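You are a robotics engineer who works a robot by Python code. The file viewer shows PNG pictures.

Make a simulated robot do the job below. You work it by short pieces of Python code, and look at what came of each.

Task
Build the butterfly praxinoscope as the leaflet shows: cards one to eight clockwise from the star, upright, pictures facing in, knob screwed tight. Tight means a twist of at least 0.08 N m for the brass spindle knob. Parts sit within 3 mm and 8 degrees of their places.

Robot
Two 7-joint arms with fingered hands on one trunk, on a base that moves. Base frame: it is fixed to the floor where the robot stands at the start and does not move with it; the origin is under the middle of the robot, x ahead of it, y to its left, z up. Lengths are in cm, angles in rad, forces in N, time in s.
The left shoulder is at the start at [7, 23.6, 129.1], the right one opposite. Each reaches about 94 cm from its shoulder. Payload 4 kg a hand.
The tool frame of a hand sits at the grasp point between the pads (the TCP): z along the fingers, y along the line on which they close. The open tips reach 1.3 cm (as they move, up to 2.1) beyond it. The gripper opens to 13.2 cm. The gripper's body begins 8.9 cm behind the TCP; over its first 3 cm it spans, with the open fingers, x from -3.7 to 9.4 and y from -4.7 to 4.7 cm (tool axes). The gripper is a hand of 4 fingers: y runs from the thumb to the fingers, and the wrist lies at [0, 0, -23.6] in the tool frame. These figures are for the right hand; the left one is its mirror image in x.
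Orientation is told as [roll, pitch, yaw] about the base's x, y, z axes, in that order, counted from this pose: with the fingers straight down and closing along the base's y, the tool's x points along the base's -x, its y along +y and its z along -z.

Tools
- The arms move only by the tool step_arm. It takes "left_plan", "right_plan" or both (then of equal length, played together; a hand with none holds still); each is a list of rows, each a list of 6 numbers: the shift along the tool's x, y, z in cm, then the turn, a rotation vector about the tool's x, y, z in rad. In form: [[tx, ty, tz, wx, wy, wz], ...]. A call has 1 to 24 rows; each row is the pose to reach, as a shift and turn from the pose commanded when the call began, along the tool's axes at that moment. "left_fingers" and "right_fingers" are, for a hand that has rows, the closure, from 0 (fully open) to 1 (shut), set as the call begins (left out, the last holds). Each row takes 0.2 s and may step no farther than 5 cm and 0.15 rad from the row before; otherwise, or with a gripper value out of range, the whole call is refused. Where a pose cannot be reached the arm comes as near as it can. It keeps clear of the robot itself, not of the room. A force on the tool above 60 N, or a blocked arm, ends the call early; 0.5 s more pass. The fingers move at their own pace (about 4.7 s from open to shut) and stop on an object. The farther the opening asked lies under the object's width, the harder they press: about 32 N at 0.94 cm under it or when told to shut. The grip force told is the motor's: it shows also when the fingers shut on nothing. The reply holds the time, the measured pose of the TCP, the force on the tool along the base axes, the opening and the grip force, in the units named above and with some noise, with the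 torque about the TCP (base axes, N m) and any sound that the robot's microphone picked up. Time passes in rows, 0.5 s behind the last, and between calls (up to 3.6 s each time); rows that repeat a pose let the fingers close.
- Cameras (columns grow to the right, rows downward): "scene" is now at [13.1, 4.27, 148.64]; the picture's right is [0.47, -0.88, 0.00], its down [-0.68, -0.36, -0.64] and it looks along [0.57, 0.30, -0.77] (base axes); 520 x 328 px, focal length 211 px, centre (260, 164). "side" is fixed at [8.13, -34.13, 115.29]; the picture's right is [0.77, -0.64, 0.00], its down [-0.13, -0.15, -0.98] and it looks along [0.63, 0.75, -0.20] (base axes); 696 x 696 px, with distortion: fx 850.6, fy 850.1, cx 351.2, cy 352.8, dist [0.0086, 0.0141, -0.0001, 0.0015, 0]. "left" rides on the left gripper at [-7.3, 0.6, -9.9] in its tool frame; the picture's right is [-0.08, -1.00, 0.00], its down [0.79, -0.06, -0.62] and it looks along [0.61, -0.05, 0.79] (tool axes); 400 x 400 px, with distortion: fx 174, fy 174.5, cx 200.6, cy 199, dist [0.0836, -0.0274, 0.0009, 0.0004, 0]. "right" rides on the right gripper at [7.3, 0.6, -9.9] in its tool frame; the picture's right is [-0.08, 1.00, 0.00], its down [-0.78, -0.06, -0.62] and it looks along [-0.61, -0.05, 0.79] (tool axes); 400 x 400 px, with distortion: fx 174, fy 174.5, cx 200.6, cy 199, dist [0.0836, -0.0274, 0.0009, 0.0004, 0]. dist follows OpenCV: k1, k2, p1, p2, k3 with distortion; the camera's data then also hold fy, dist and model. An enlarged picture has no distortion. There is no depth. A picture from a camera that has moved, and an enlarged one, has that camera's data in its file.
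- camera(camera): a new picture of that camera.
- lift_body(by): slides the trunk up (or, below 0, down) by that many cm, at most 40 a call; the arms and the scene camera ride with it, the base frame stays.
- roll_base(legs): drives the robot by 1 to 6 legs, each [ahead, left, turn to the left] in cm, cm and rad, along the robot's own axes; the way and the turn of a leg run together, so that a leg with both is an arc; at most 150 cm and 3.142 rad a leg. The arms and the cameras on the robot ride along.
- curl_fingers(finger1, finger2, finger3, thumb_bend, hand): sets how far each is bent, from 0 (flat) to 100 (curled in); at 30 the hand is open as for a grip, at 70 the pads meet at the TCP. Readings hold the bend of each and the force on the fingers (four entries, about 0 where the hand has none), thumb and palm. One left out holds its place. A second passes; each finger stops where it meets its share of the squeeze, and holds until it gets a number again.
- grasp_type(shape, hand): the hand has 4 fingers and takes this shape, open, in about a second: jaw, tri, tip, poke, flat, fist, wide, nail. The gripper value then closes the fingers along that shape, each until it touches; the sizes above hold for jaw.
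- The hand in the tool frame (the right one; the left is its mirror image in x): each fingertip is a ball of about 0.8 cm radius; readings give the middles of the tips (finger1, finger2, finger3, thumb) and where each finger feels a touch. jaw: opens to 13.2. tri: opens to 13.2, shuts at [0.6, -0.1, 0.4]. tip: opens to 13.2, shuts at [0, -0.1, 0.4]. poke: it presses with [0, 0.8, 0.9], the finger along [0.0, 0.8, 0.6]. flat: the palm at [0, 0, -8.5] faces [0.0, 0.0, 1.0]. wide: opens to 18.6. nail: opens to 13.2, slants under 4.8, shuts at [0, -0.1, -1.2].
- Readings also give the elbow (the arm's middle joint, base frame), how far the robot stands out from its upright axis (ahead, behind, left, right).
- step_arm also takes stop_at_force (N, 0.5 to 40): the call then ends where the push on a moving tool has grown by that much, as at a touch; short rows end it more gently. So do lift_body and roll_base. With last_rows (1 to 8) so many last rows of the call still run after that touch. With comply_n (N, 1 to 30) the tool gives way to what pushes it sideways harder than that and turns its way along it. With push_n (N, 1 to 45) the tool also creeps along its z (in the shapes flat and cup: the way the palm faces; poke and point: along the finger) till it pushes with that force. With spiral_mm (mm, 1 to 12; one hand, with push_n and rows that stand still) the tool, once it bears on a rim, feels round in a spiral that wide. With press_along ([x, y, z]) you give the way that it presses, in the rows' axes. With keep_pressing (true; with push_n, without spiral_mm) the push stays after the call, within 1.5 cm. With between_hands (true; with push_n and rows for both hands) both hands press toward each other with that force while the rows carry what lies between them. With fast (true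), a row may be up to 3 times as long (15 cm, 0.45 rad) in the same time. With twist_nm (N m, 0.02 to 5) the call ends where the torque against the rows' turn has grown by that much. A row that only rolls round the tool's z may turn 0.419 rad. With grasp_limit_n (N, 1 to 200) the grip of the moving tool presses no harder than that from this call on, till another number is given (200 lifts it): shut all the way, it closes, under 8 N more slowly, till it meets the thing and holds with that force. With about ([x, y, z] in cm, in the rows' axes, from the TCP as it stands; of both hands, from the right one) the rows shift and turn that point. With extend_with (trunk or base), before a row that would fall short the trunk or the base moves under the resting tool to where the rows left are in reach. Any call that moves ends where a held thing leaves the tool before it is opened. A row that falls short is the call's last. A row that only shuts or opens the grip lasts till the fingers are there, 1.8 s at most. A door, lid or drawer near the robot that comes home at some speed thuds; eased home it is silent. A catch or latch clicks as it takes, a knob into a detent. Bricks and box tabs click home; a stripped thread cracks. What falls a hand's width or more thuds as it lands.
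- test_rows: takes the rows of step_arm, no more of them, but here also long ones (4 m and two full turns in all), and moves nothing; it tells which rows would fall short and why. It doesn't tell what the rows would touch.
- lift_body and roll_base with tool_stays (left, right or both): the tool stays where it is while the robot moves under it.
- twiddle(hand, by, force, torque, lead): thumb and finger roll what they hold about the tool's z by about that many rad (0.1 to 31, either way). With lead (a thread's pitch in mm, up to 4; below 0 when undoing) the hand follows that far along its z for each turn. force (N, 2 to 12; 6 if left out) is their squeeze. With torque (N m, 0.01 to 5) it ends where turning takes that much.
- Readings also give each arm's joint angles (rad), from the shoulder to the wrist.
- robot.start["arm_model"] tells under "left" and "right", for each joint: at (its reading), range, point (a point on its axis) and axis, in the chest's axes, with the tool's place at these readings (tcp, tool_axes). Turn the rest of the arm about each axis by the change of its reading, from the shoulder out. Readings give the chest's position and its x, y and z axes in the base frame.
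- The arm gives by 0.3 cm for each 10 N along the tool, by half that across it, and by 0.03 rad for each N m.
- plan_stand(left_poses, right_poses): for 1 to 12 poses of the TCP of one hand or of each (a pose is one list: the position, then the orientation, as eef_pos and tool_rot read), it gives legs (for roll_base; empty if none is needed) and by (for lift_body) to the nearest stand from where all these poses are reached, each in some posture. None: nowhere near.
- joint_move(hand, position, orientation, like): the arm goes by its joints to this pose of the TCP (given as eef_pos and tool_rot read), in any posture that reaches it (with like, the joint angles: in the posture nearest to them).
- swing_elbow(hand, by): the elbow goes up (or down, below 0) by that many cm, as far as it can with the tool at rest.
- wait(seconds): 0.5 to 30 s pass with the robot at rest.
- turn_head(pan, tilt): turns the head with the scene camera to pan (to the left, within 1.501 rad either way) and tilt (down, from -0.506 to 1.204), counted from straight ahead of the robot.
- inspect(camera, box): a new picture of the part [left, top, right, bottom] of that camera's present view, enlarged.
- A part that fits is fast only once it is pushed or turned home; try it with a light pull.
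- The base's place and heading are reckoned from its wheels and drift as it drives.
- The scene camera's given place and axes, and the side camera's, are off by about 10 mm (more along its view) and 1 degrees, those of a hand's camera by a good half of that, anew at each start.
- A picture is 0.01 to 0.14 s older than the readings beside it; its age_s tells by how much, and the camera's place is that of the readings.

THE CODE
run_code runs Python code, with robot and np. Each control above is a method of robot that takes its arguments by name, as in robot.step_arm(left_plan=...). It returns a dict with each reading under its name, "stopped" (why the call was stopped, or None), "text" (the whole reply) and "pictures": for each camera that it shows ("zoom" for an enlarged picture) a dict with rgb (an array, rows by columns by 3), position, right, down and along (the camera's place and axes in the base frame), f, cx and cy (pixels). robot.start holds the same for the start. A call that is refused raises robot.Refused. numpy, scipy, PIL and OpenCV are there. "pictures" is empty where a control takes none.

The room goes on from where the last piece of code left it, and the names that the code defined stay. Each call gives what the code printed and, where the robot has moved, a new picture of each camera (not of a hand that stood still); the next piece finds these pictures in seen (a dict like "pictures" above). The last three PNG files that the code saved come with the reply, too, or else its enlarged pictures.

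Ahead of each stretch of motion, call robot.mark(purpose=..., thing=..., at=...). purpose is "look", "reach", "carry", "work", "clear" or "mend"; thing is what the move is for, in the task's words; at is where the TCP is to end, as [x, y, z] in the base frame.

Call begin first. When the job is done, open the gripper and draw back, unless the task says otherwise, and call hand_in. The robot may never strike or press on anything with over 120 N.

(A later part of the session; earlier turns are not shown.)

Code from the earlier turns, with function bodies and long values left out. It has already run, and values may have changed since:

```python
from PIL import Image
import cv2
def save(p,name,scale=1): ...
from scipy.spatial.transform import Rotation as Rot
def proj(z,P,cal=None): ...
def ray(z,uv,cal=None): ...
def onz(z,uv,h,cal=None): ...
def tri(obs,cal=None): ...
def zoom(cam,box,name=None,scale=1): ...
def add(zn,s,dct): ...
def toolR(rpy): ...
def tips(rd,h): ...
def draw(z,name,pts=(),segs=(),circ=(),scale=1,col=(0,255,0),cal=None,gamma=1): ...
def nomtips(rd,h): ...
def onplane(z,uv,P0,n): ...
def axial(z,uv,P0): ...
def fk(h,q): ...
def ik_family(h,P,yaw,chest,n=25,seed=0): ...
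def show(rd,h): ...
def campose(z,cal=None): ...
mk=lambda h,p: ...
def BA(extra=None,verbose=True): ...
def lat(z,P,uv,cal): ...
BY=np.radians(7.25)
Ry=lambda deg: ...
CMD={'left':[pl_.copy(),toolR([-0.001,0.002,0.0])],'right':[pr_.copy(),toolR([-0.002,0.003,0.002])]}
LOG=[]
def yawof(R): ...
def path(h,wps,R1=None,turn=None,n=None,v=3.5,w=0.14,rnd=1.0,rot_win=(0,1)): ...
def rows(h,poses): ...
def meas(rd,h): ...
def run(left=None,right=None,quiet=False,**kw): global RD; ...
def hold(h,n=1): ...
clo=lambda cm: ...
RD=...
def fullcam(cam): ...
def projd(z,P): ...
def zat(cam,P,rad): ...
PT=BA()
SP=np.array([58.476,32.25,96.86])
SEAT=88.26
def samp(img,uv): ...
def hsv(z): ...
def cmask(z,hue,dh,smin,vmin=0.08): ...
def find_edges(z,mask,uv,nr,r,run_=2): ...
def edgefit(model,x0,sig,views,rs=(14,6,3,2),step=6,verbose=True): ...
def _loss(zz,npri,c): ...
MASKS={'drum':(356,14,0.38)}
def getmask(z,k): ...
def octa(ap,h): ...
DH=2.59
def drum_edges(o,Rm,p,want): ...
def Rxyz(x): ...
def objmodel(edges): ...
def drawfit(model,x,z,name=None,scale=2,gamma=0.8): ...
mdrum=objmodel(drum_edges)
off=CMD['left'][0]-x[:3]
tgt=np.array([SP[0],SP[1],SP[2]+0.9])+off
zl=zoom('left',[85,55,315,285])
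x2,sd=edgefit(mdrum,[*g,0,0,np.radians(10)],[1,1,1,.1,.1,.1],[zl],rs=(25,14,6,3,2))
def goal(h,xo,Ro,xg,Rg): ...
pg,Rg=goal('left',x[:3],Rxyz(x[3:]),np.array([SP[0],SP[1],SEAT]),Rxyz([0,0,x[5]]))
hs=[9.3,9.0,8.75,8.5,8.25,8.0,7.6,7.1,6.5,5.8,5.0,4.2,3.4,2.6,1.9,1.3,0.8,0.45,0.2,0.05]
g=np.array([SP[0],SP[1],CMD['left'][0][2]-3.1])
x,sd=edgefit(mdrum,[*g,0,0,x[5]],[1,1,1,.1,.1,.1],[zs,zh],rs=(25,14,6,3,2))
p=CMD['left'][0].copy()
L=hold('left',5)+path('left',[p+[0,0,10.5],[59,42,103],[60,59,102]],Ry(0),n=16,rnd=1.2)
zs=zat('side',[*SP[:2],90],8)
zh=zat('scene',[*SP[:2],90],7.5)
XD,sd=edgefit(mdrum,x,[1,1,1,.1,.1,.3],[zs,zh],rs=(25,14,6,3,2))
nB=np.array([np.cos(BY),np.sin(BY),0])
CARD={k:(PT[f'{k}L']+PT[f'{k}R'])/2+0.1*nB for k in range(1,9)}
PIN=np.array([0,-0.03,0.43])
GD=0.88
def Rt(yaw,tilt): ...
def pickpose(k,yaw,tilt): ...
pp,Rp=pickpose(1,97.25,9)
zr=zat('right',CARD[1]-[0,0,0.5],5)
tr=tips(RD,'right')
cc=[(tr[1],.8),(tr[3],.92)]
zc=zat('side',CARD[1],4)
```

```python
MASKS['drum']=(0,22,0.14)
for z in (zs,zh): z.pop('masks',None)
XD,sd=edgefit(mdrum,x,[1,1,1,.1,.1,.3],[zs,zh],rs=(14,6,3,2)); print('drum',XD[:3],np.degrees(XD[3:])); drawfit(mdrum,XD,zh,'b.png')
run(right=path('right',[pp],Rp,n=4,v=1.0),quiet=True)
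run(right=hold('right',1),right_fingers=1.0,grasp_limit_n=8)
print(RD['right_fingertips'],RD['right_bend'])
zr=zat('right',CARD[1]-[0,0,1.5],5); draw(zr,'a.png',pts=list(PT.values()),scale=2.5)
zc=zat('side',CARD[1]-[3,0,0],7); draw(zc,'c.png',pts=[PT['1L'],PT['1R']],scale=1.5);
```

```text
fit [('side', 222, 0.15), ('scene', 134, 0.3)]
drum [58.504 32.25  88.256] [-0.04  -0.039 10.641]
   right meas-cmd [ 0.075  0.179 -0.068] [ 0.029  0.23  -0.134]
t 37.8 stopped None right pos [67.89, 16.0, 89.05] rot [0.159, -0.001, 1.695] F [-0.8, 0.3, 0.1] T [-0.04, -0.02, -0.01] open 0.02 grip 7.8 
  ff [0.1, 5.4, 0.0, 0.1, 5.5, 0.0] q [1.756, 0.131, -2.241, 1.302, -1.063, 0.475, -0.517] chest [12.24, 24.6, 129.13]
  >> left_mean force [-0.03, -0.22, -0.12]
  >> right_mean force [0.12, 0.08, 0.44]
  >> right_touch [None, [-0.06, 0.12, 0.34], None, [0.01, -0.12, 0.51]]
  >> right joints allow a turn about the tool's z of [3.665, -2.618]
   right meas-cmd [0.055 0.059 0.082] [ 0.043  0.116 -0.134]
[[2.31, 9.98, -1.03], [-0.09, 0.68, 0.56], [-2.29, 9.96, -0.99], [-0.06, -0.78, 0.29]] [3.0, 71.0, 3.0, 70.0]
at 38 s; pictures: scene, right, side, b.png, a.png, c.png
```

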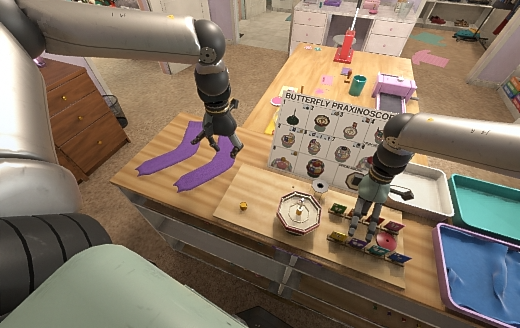

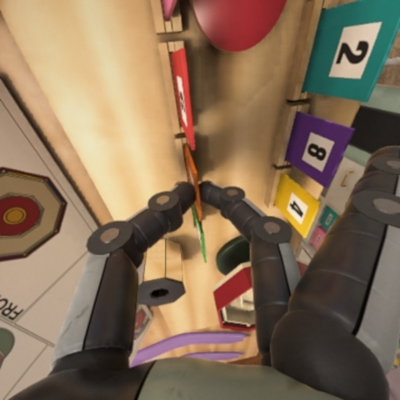

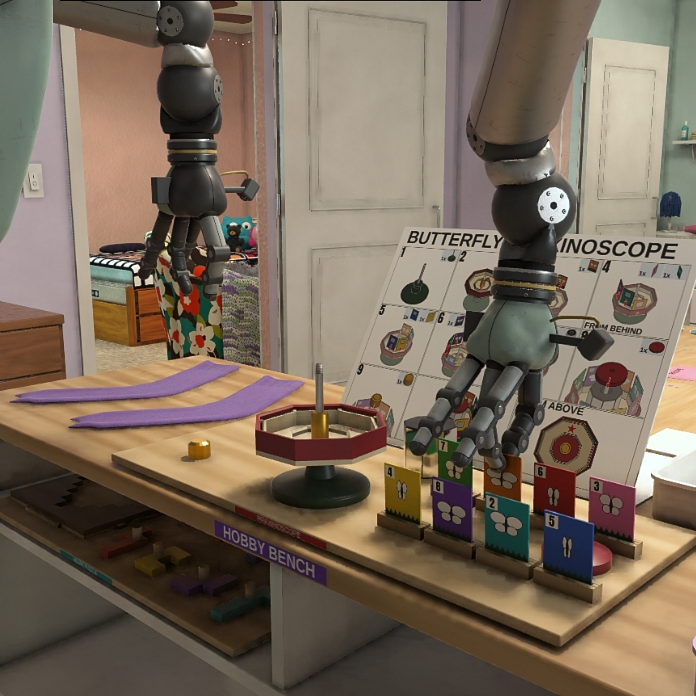

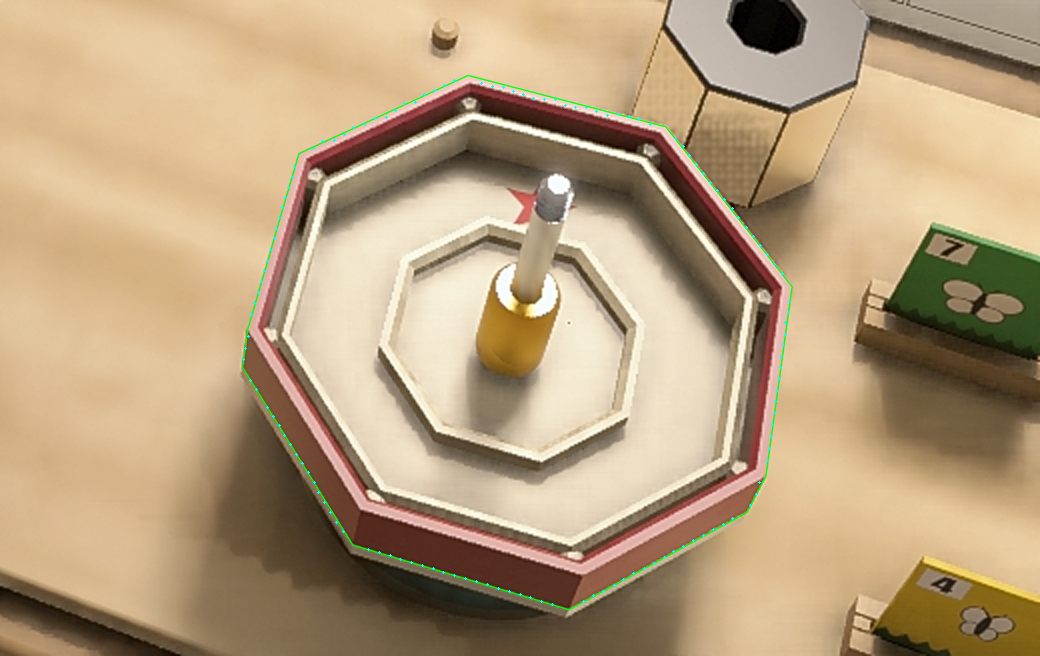

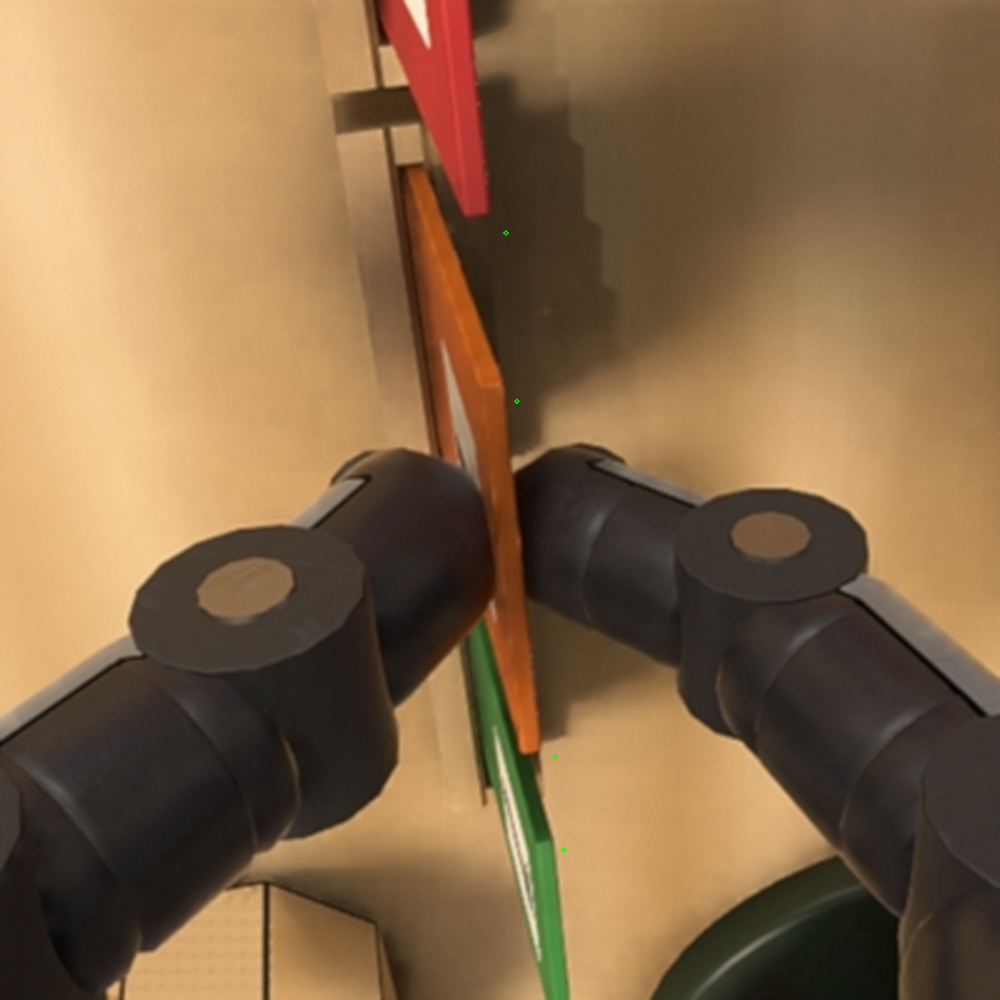

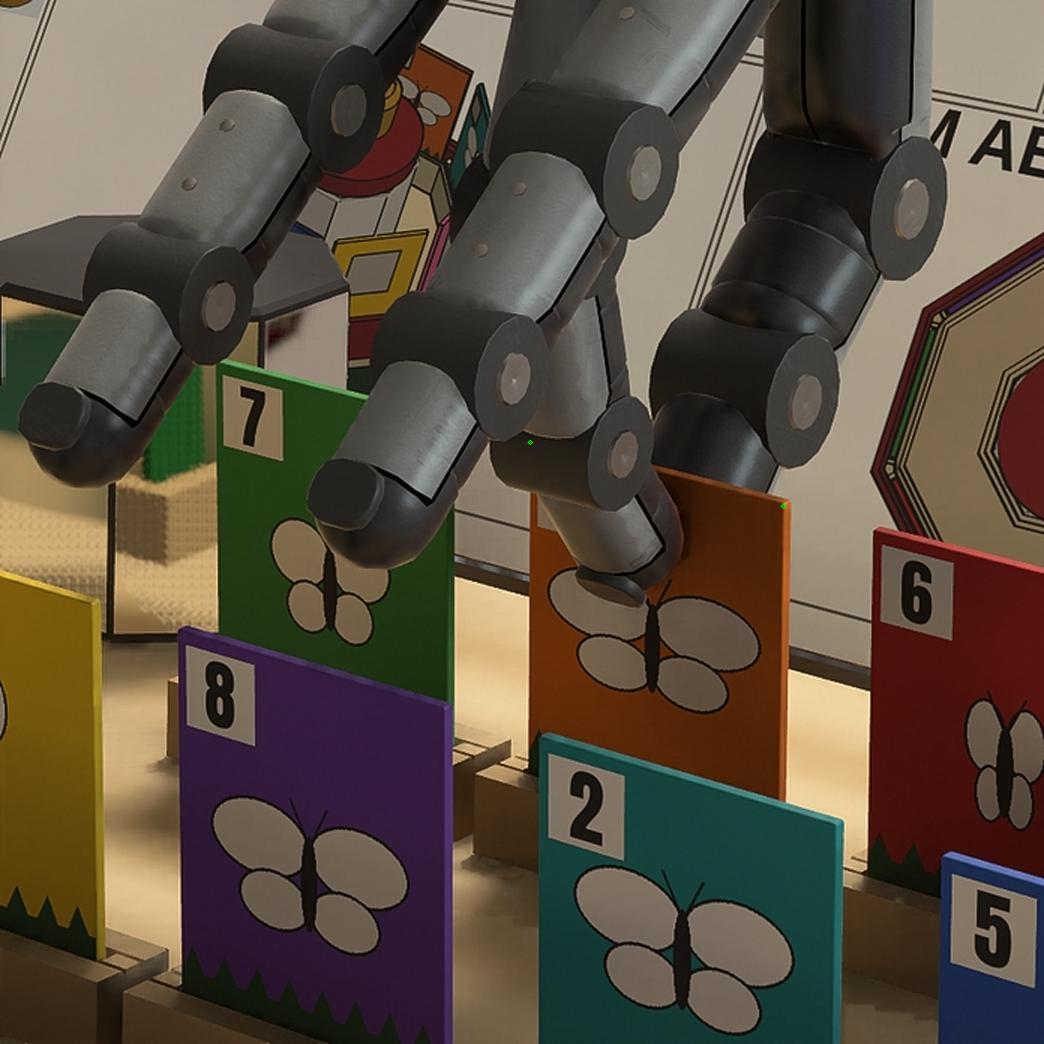

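```python
DC=np.array([58.49,32.25,88.26]); PHI=np.degrees(XD[5]); CH=6.0; CW=4.18; CT=0.2; RS=5.95
def slot(k,h_=0):
    a=np.radians(PHI-45*(k-1)); return DC+[RS*np.cos(a),RS*np.sin(a),h_],a
# card frame: origin top centre, x = back (outward) normal, y along the width, z up
def card_edges(k):
    def f(o,Rm,p,want):
        hx,hy=CT/2,CW/2; E=[];F=[]
        for sx in(-1,1):
            for sy in(-1,1): E.append(([sx*hx,sy*hy,0],[sx*hx,sy*hy,-CH]));F.append(((0,sx),(1,sy)))
            for sz in(-1,1): zz=0 if sz>0 else -CH; E.append(([sx*hx,-hy,zz],[sx*hx,hy,zz]));F.append(((0,sx),(2,sz)))
        for sy in(-1,1):
            for sz in(-1,1): zz=0 if sz>0 else -CH; E.append(([-hx,sy*hy,zz],[hx,sy*hy,zz]));F.append(((1,sy),(2,sz)))
        E=np.array([(a,b,[0,0,-CH/2]) for a,b in E],float)@Rm.T+o; vis=[]
        if want:
            q=Rm.T@(p-o)+[0,0,CH/2]; hh=[hx,hy,CH/2]; fr=lambda t:q[t[0]]*t[1]>hh[t[0]]
            vis=[(i,f'c{k}') for i,(a,b) in enumerate(F) if fr(a)!=fr(b) and not(a==(0,-1) and b==(2,-1))]
        return E,vis
    return f
MASKS.update({'c1':(21,9,0.66),'c2':(172,20,0.4),'c3':(332,14,0.33),'c4':(47,9,0.68),'c5':(226,18,0.4),'c6':(357,10,0.6),'c7':(108,25,0.42),'c8':(275,20,0.4)})
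s_,a_=slot(1,DH+0.6+CH)
ph,Rh=goal('right',CARD[1],Rxyz([0,0,BY]),s_,Rxyz([0,0,a_]))
robot.mark(purpose='carry',thing='card 1',at=(ph-[0,0,2.7]).tolist())
p=CMD['right'][0]
Rr_=path('right',[[p[0],p[1],97.5],[p[0]-.8,p[1]+4,99.2],[ph[0],ph[1]-.5,99.0],ph],Rh,v=2.6,n=18,rnd=1.0,rot_win=(.25,.9))
print(robot.test_rows(right_plan=rows('right',Rr_))['text'][:200])
run(right=Rr_); print(RD['right_fingertips'],RD['right_bend'])
zs=zat('side',s_-[0,0,4],6); zh=zat('scene',DC+[1,0,3],7.5); zr=zoom('right',[120,70,340,290])
mc=objmodel(card_edges(1)); xc=np.r_[s_,0,0,a_]
drawfit(mc,xc,zs,'a.png',1.5); drawfit(mc,xc,zh,'b.png'); drawfit(mc,xc,zr,'c.png',2.5);
```

```text
every row is in reach
right fingertips at the last pose, as now bent (base frame): [[55.3, 29.4, 99.6], [63.7, 33.3, 96.6], [54.5, 33.9, 99.6], [65.2, 33.6, 96.6]]
t 41.8 stopped None right pos [64.44, 33.49, 97.12] rot [0.16, -0.001, 1.748] F [0.5, -0.3, 0.5] T [-0.01, -0.03, 0.03] open 0.02 grip 7.8 
  ff [0.0, 7.3, 0.1, 0.0, 7.1, 0.0] q [1.845, -0.237, -2.117, 1.108, -1.187, 0.648, -0.396] chest [12.17, 24.61, 129.13]
  >> right_touch [None, [-0.01, 0.11, 0.37], None, [-0.04, -0.01, 0.47]]
  >> right joints allow a turn about the tool's z of [3.491, -2.094]
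   right meas-cmd [0.065 0.134 0.121] [ 0.026  0.175 -0.488]
[[2.28, 7.93, 0.45], [-0.09, 0.68, 0.56], [-2.32, 7.9, 0.36], [-0.06, -0.78, 0.29]] [25.0, 71.0, 25.0, 70.0]
at 42 s; pictures: scene, right, side, a.png, b.png, c.png
```

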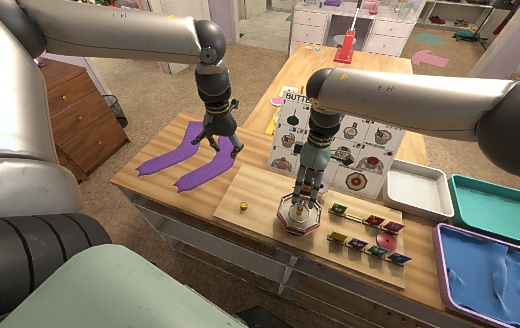

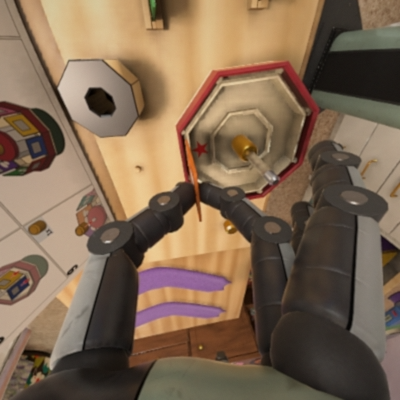

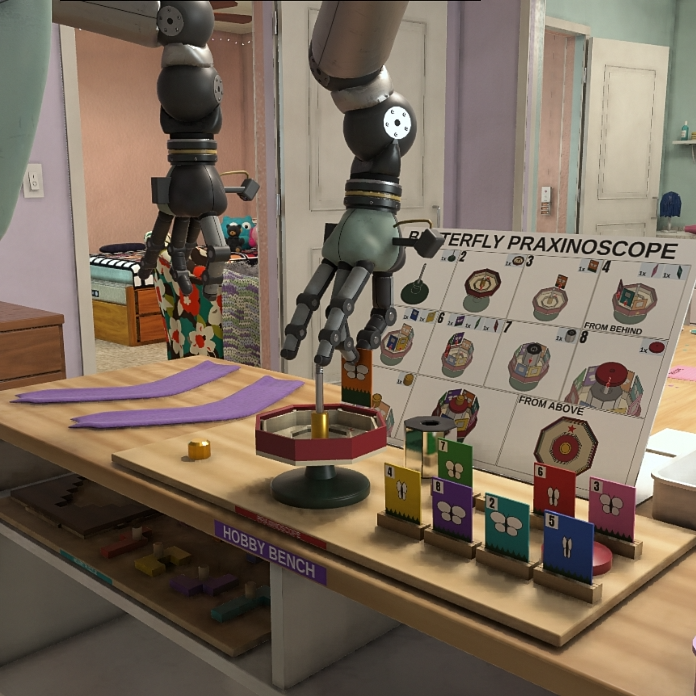

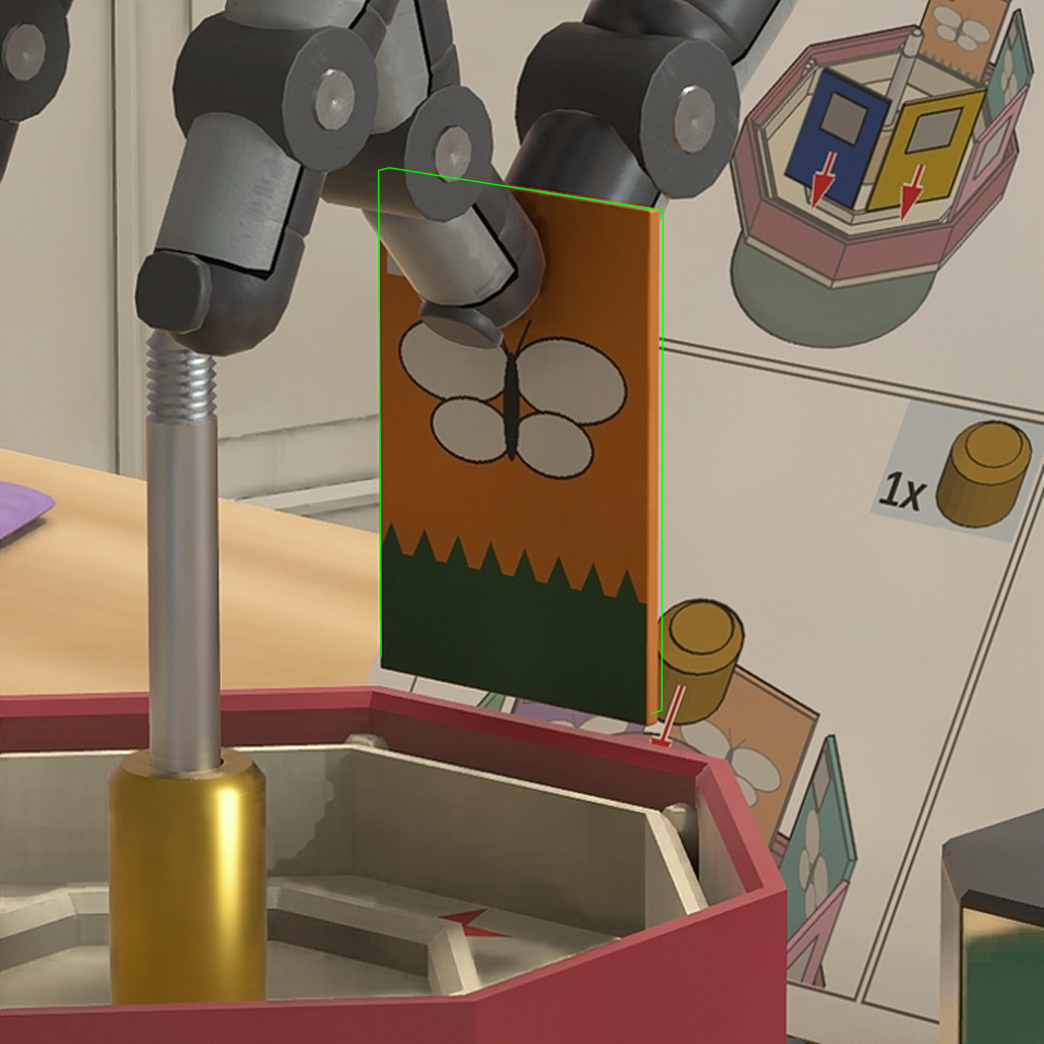

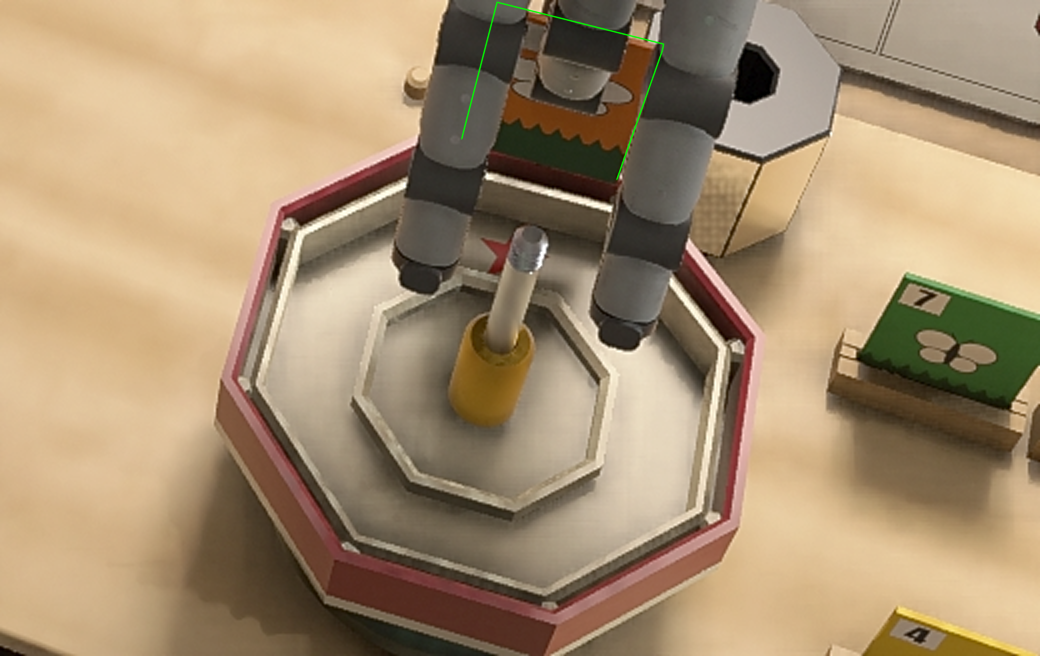

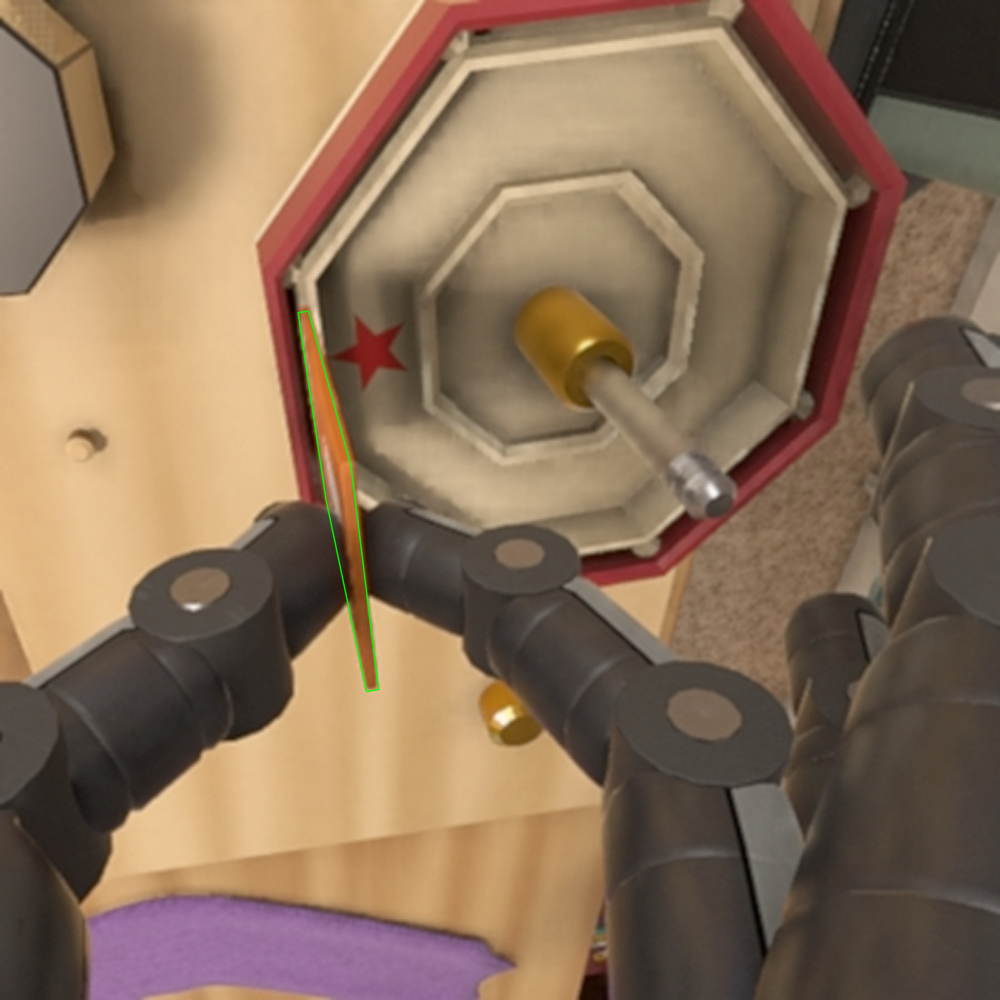

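```python
CH=6.13
CC={1:(21,9,0.66),2:(172,20,0.4),3:(332,14,0.33),4:(47,9,0.68),5:(226,18,0.4),6:(357,10,0.6),7:(108,25,0.42),8:(275,20,0.4)}
for k in CC: MASKS[f'c{k}']=(lambda kk:(lambda z:cv2.morphologyEx(np.maximum(cmask(z,*CC[kk]),cmask(z,100,35,0.25,0.04)*(hsv(z)[...,2]<0.4)),cv2.MORPH_CLOSE,np.ones((3,3)))))(k)
def card_edges(k):
    def f(o,Rm,p,want):
        hx,hy=CT/2,CW/2; E=[];F=[]
        for sx in(-1,1):
            for sy in(-1,1): E.append(([sx*hx,sy*hy,0],[sx*hx,sy*hy,-CH]));F.append(((0,sx),(1,sy)))
            for sz in(-1,1): zz=0 if sz>0 else -CH; E.append(([sx*hx,-hy,zz],[sx*hx,hy,zz]));F.append(((0,sx),(2,sz)))
        for sy in(-1,1):
            for sz in(-1,1): zz=0 if sz>0 else -CH; E.append(([-hx,sy*hy,zz],[hx,sy*hy,zz]));F.append(((1,sy),(2,sz)))
        E=np.array([(a,b,[0,0,-CH/2]) for a,b in E],float)@Rm.T+o; vis=[]
        if want:
            q=Rm.T@(p-o)+[0,0,CH/2]; hh=[hx,hy,CH/2]; fr=lambda t:q[t[0]]*t[1]>hh[t[0]]
            vis=[(i,f'c{k}') for i,(a,b) in enumerate(F) if fr(a)!=fr(b)]
        return E,vis
    return f
def jointmodel(edges):
    def model(x,z,want):
        p,R=campose(z)
        if z['cam']==HAND: p=p+x[6:9]; R=cv2.Rodrigues(x[9:12])[0]@R
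        E1,v1=edges(x[:3],Rxyz(x[3:6]),p,want); E2,v2=drum_edges(DC+[x[13],x[14],0],Rxyz([0,0,x[12]]),p,want)
        if z.get('nodrum'): v2=[]
        if z.get('noobj'): v1=[]
        return p,R,np.vstack([E1,E2]),v1+[(i+len(E1),m) for i,m in v2]
    return model
HAND='right'
def look_card(k,guess,a,pic=True):
    global PHI,V,XJ
    V=[zat('side',(guess-[0,0,3]+DC+[0,0,2])/2,8.5),zat('scene',(guess-[0,0,3]+DC+[0,0,2])/2,8),zoom('right',[105,45,345,285] if RD['right_fingertips'][1][1]*(CMD['right'][1][:,1]@(DC-guess))>0 else [45,45,285,285])]
    V[1]['w']=0.5
    m=jointmodel(card_edges(k))
    XJ,sd=edgefit(m,np.r_[guess,0,0,a,np.zeros(6),np.radians(PHI),0,0],[.3]*3+[.05]*3+[.2]*3+[.006]*3+[.1,.03,.03],V,rs=(10,6,3,2),step=5)
    PHI=np.degrees(XJ[12]); s_,a=slot(k); Rs=Rxyz([0,0,a]); Rc=Rxyz(XJ[3:6]); bot=XJ[:3]-CH*Rc[:,2]
    print(f'card {k}: bottom in slot frame (radial,tang,height)',Rs.T@(bot-s_-[XJ[13],XJ[14],0]),'tilt deg',np.degrees(Rot.from_matrix(Rs.T@Rc).as_rotvec()),'PHI %.2f'%PHI,'drum',XJ[13:],'cam',XJ[6:9],np.degrees(XJ[9:12]))
    if pic:
        ims=[drawfit(m,XJ,V[0],None,1.3),drawfit(m,XJ,V[2],None,1.3*696/400)]; h_=min(i.shape[0] for i in ims)
        Image.fromarray(np.hstack([i[:h_] for i in ims])).save('a.png')
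    return XJ[:3].copy(),Rc
xc,Rc=look_card(1,s_,a_)
```

```text
fit [('side', 332, 0.15), ('scene', 112, 0.35), ('right', 172, 0.42)]
card 1: bottom in slot frame (radial,tang,height) [-0.1   -0.048  3.075] tilt deg [-0.078 -0.161 -1.209] PHI 10.72 drum [ 0.014 -0.008] cam [-0.049 -0.06   0.018] [-0.017  0.073  0.011]
at 42 s; pictures: a.png
```

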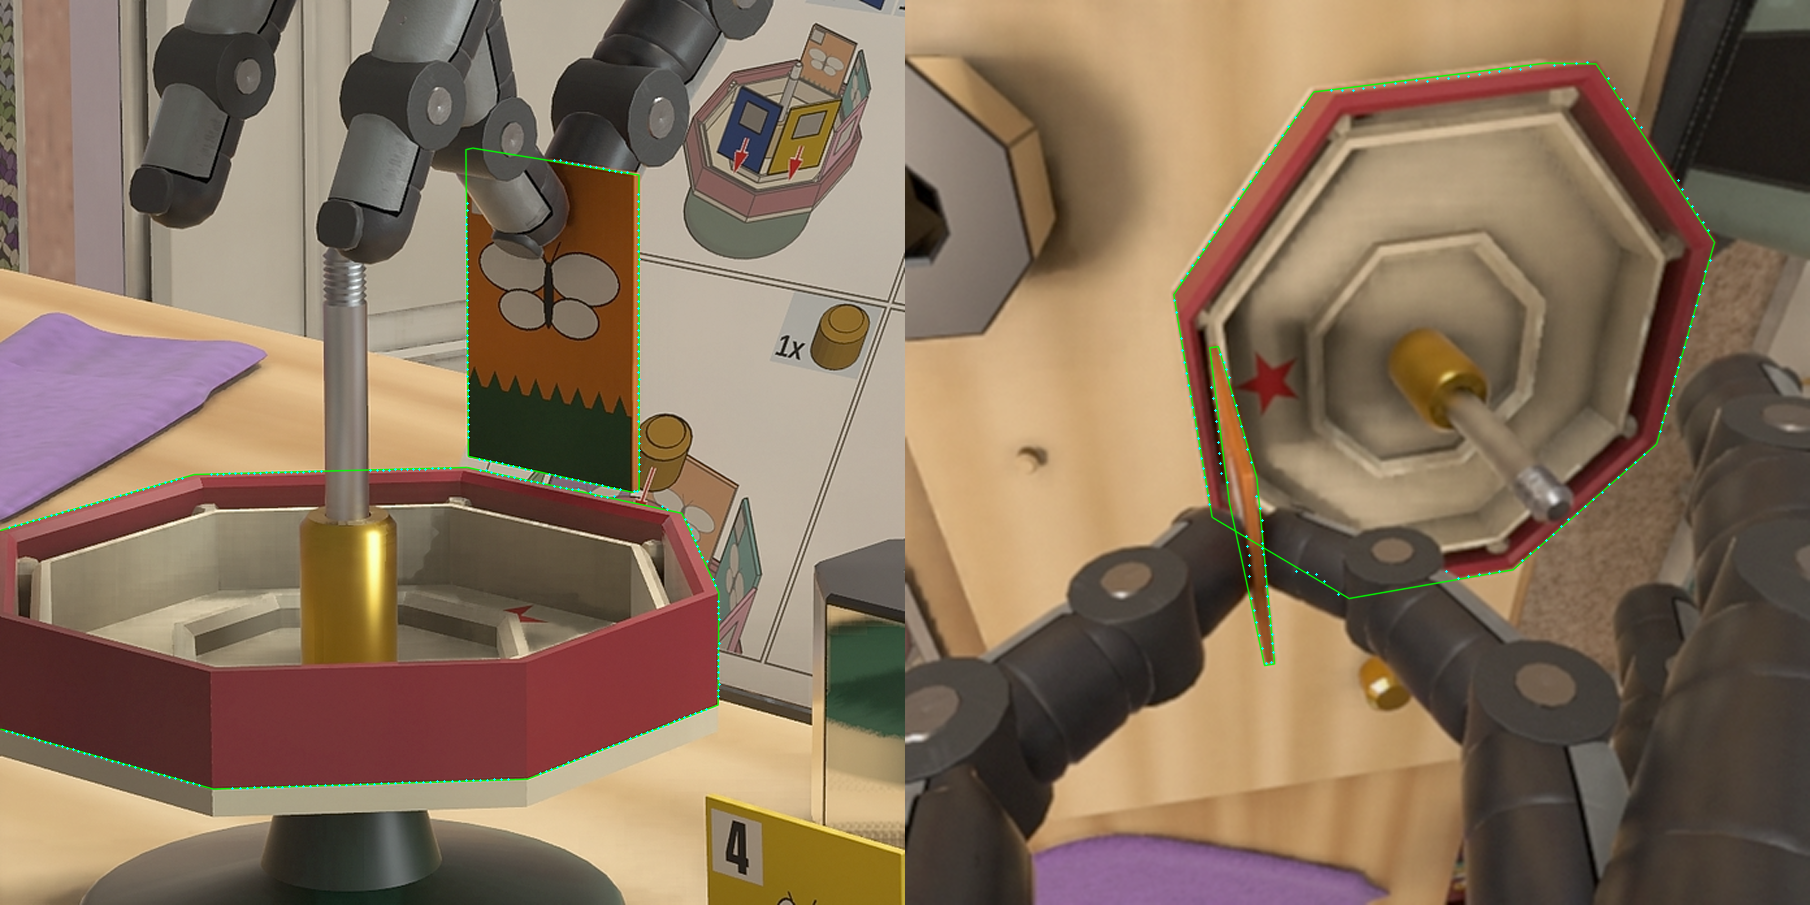

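```python
def insert(k,xc,Rc,hend=0.5):
    s_,a=slot(k,hend+CH); s_=s_+[XJ[13],XJ[14],0]
    pg,Rg=goal('right',xc,Rc,s_,Rxyz([0,0,a])); d=xc[2]-s_[2]
    fr=[.93,.83,.74,.65,.56,.46,.35,.23,.12,.04,0]
    run(right=[(pg+[0,0,d*f_],Rg) for f_ in fr],stop_at_force=3)
    return look_card(k,s_+[0,0,CMD['right'][0][2]-pg[2]],a)
xc,Rc=insert(1,xc,Rc)
```

```text
t 44.1 stopped None right pos [64.65, 33.66, 94.47] rot [0.161, 0.0, 1.775] F [-0.8, 0.5, 0.1] T [0.02, 0.02, -0.03] open 0.02 grip 7.9 
  ff [0.0, 7.2, 0.1, 0.0, 7.2, 0.0] q [1.798, -0.262, -2.152, 1.068, -1.161, 0.635, -0.422] chest [12.17, 24.62, 129.13]
  >> right_touch [None, [-0.04, 0.11, 0.39], None, [0.0, -0.07, 0.4]]
  >> right joints allow a turn about the tool's z of [3.665, -2.967]
   right meas-cmd [0.171 0.241 0.046] [-0.091  0.047 -0.149]
   fit [('side', 270, 0.2), ('scene', 108, 0.53), ('right', 164, 0.5)]
card 1: bottom in slot frame (radial,tang,height) [0.001 0.    0.622] tilt deg [0.035 0.249 0.345] PHI 10.67 drum [ 0.018 -0.006] cam [-0.227 -0.124  0.11 ] [ 0.294 -0.481 -0.232]
at 44 s; pictures: scene, right, side, a.png
```

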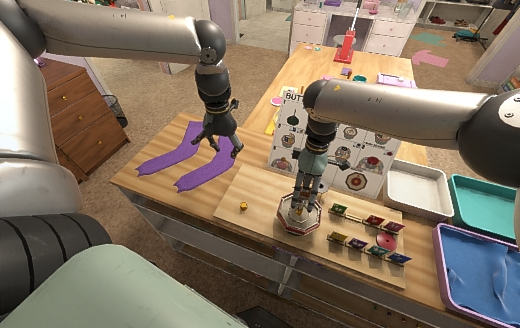

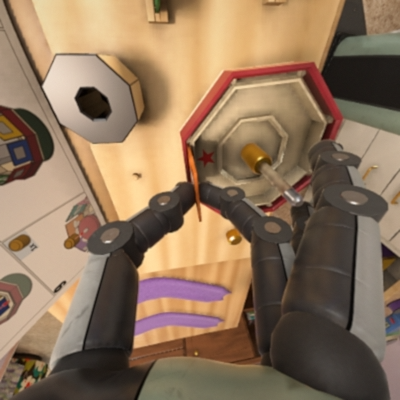

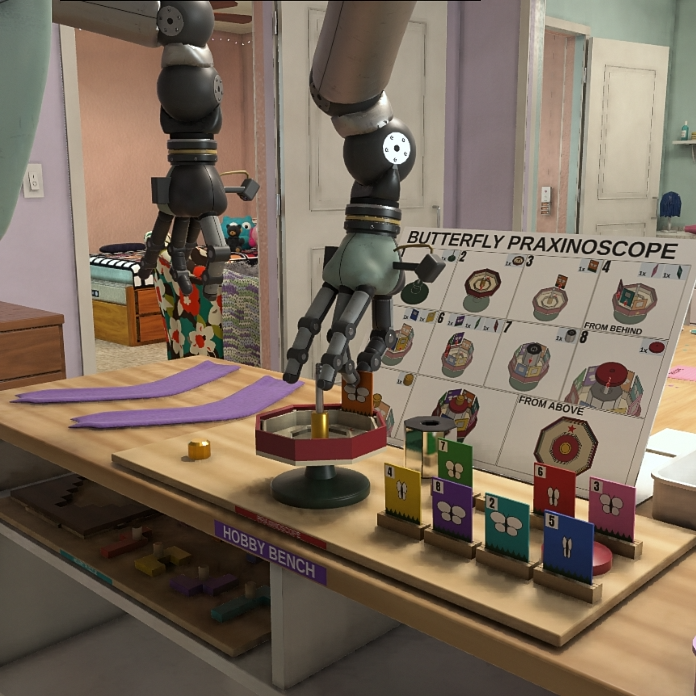

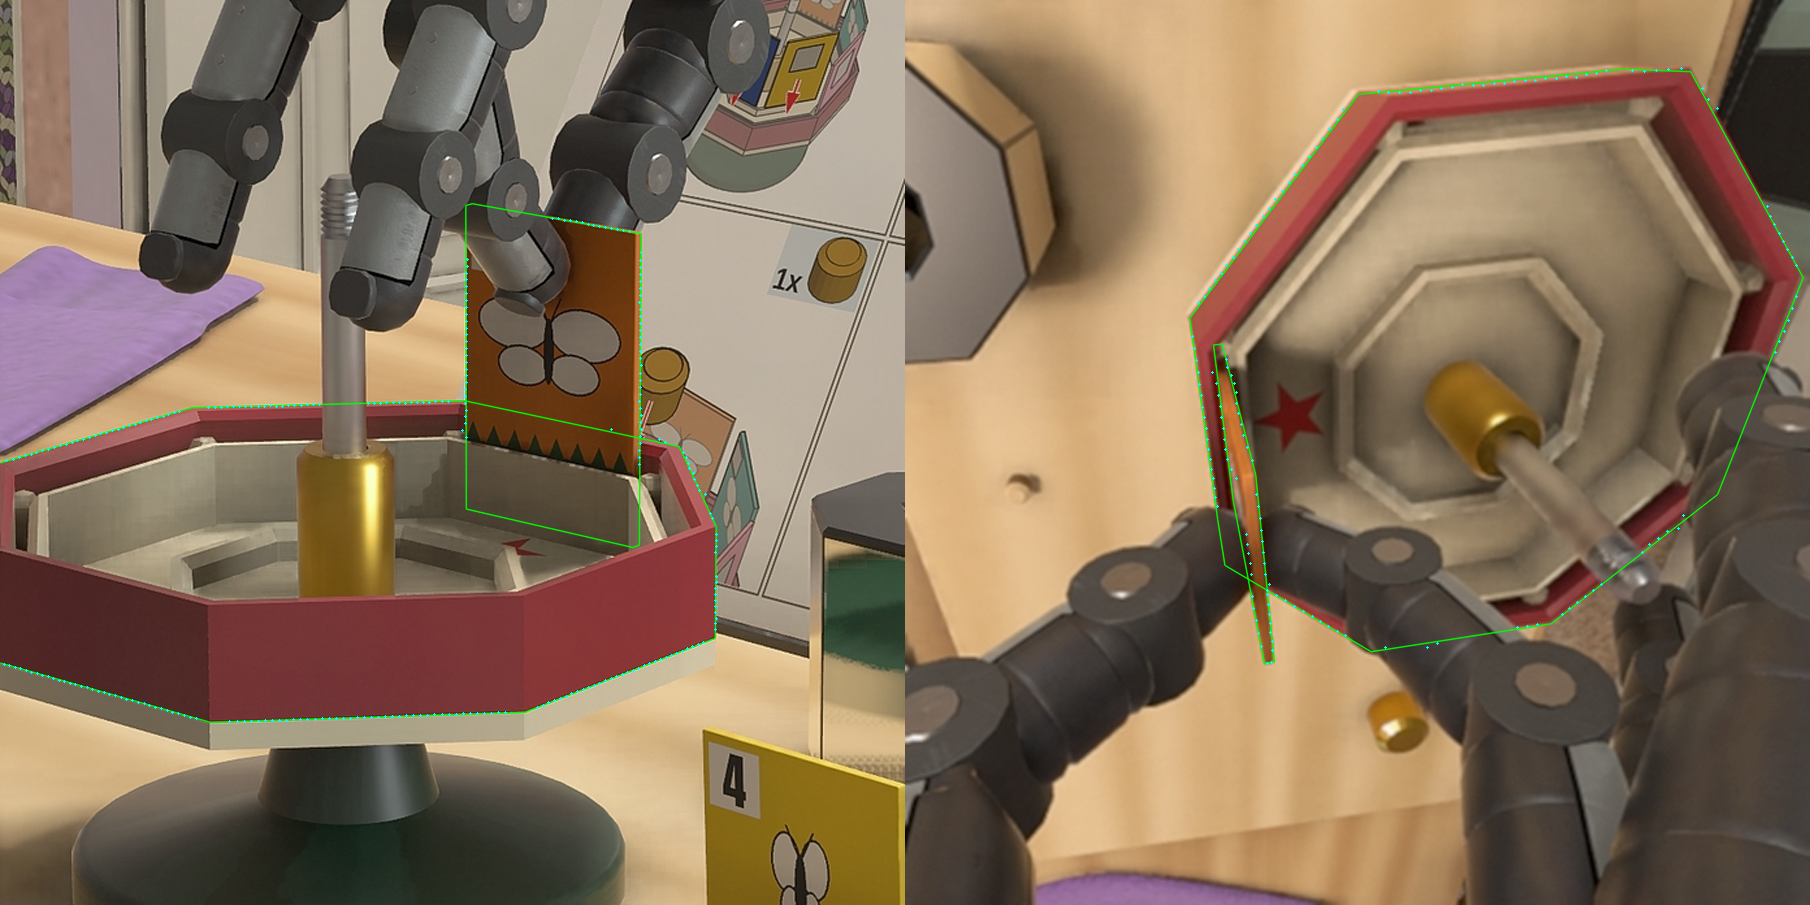

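```python
def ok(h,poses):
    t=robot.test_rows(**{h+'_plan':rows(h,poses)})['text']
    assert t.startswith('every row is in reach'),t
    return poses
def release(k):
    p=CMD['right'][0].copy(); e=np.array([p[0],p[1],99.0])
    robot.mark(purpose='clear',thing=f'card {k}',at=e.tolist())
    run(right=hold('right',3)+path('right',[e],None,n=5,v=1.6),right_fingers=clo(1.8),quiet=True)
def check_placed(ks,pic=None):
    global PHI
    V=[zat('side',DC+[0,0,3.5],8.5),zat('scene',DC+[0,0,4],8)]; V[1]['w']=0.5
    x,sd=edgefit(mdrum,np.r_[DC,0,0,np.radians(PHI)],[.1,.1,.1,.01,.01,.2],V,rs=(14,6,3,2),verbose=False); PHI=np.degrees(x[5]); print('drum',x[:3]-DC,np.degrees(x[3:]))
    for k in ks:
        s_,a=slot(k,0.5+CH); xx,sd=edgefit(objmodel(card_edges(k)),np.r_[s_,0,0,a],[.1,.1,.3]+[.02]*3,V,rs=(10,6,3,2),step=5,verbose=False); Rs=Rxyz([0,0,a])
        print(' card',k,'top off',Rs.T@(xx[:3]-s_),'deg',np.degrees(Rot.from_matrix(Rs.T@Rxyz(xx[3:])).as_rotvec()),[len(z['hits']) for z in V])
    if pic: save(V[0],'b.png',1.3); save(V[1],'c.png',2)
    return V
def pick(k,yaw,tilt=9,turn=None):
    pp,Rp=pickpose(k,yaw,tilt); p=CMD['right'][0]
    robot.mark(purpose='reach',thing=f'card {k}',at=pp.tolist())
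    mid=p+(pp-p)*0.6; mid[2]=99.3
    P_=path('right',[mid,pp+[0,0,7.5],pp],Rp,turn=turn,v=2.8,w=0.148,rnd=1.2,rot_win=(0,.75))
    if len(P_)<22: P_=path('right',[mid,pp+[0,0,7.5],pp],Rp,turn=turn,v=2.8,w=0.148,rnd=1.2,rot_win=(0,.75),n=len(P_)+2)
    while P_:
        run(right=ok('right',P_[:24]),quiet=True); P_=P_[24:]; assert not RD['stopped']
    # where is the card between the tips?
    zr=zoom('right',[140,125,260,245]); xx,sd=edgefit(objmodel(card_edges(k)),np.r_[CARD[k],0,0,BY],[.3]*3+[.005]*3,[zr],rs=(20,10,6,3),verbose=False)
    uv=proj(zr,xx[:3]-[0,0,GD]); print('   pinch point in hand picture',uv); drawfit(objmodel(card_edges(k)),xx,zr,'p.png',1.5)
    run(right=hold('right',1),right_fingers=1.0,grasp_limit_n=8,quiet=True); print('   ',RD['right_fingertips'][1::2],RD['right_finger forces'],RD.get('right_mean force'))
def carry(k,turn=None):
    s_,a=slot(k,DH+0.55+CH); ph,Rh=goal('right',CARD[k],Rxyz([0,0,BY]),s_,Rxyz([0,0,a])); p=CMD['right'][0]
    robot.mark(purpose='carry',thing=f'card {k}',at=(ph-[0,0,2.7]).tolist())
    u=(ph-p)*[1,1,0]; u/=np.linalg.norm(u)
    return s_,a,ph,Rh,p.copy(),u
release(1); check_placed([1])
pick(2,97.25)
s_,a_,ph,Rh,p,u=carry(2)
run(right=ok('right',path('right',[p+[0,0,7.2],p+u*6+[0,0,10.2],[ph[0],ph[1],99.3],ph],Rh,v=2.8,n=18,rnd=1.0,rot_win=(.15,.8))))
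xc,Rc=look_card(2,s_,a_)
```

```text
right meas-cmd [ 0.121  0.151 -0.05 ] [ 0.045 -0.042 -0.15 ]
drum [ 0.012 -0.009 -0.001] [-0.05  -0.037 10.559]
 card 1 top off [0.017 0.037 0.01 ] deg [ 0.223 -0.434  0.193] [88, 23]
   right meas-cmd [0.19  0.064 0.121] [0.057 0.003 0.038]
   pinch point in hand picture [195.089 230.957]
   right meas-cmd [ 0.13  -0.076  0.011] [ 0.072 -0.111  0.038]
    [[-0.05, 0.52, 0.56], [-0.02, -0.93, 0.25]] [0.2, 6.3, 0.1, 0.0, 6.4, 0.1] [0.15, 0.13, 0.01]
t 56.1 stopped None right pos [63.56, 28.98, 97.03] rot [0.156, -0.002, 0.968] F [0.4, 0.6, 0.3] T [-0.03, 0.01, 0.01] open 0.0 grip 8.0 
  ff [0.1, 7.4, 0.0, 0.1, 7.4, 0.0] q [1.794, 0.058, -1.939, 1.408, -1.187, 0.415, 0.407] chest [12.04, 24.71, 129.25]
  >> right_touch [None, [0.03, 0.14, 0.28], None, [0.03, -0.12, 0.39]]
  >> right joints allow a turn about the tool's z of [2.618, -3.84]
   right meas-cmd [ 0.132  0.116 -0.049] [ 0.059 -0.116 -0.097]
   fit [('side', 232, 0.19), ('scene', 116, 0.46), ('right', 162, 0.24)]
card 2: bottom in slot frame (radial,tang,height) [0.043 0.229 3.289] tilt deg [ 0.64  -0.052 -0.507] PHI 10.72 drum [ 0.011 -0.013] cam [-0.062 -0.073  0.04 ] [ 0.06   0.008 -0.111]
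at 56 s; pictures: scene, right, side, p.png, a.png
```

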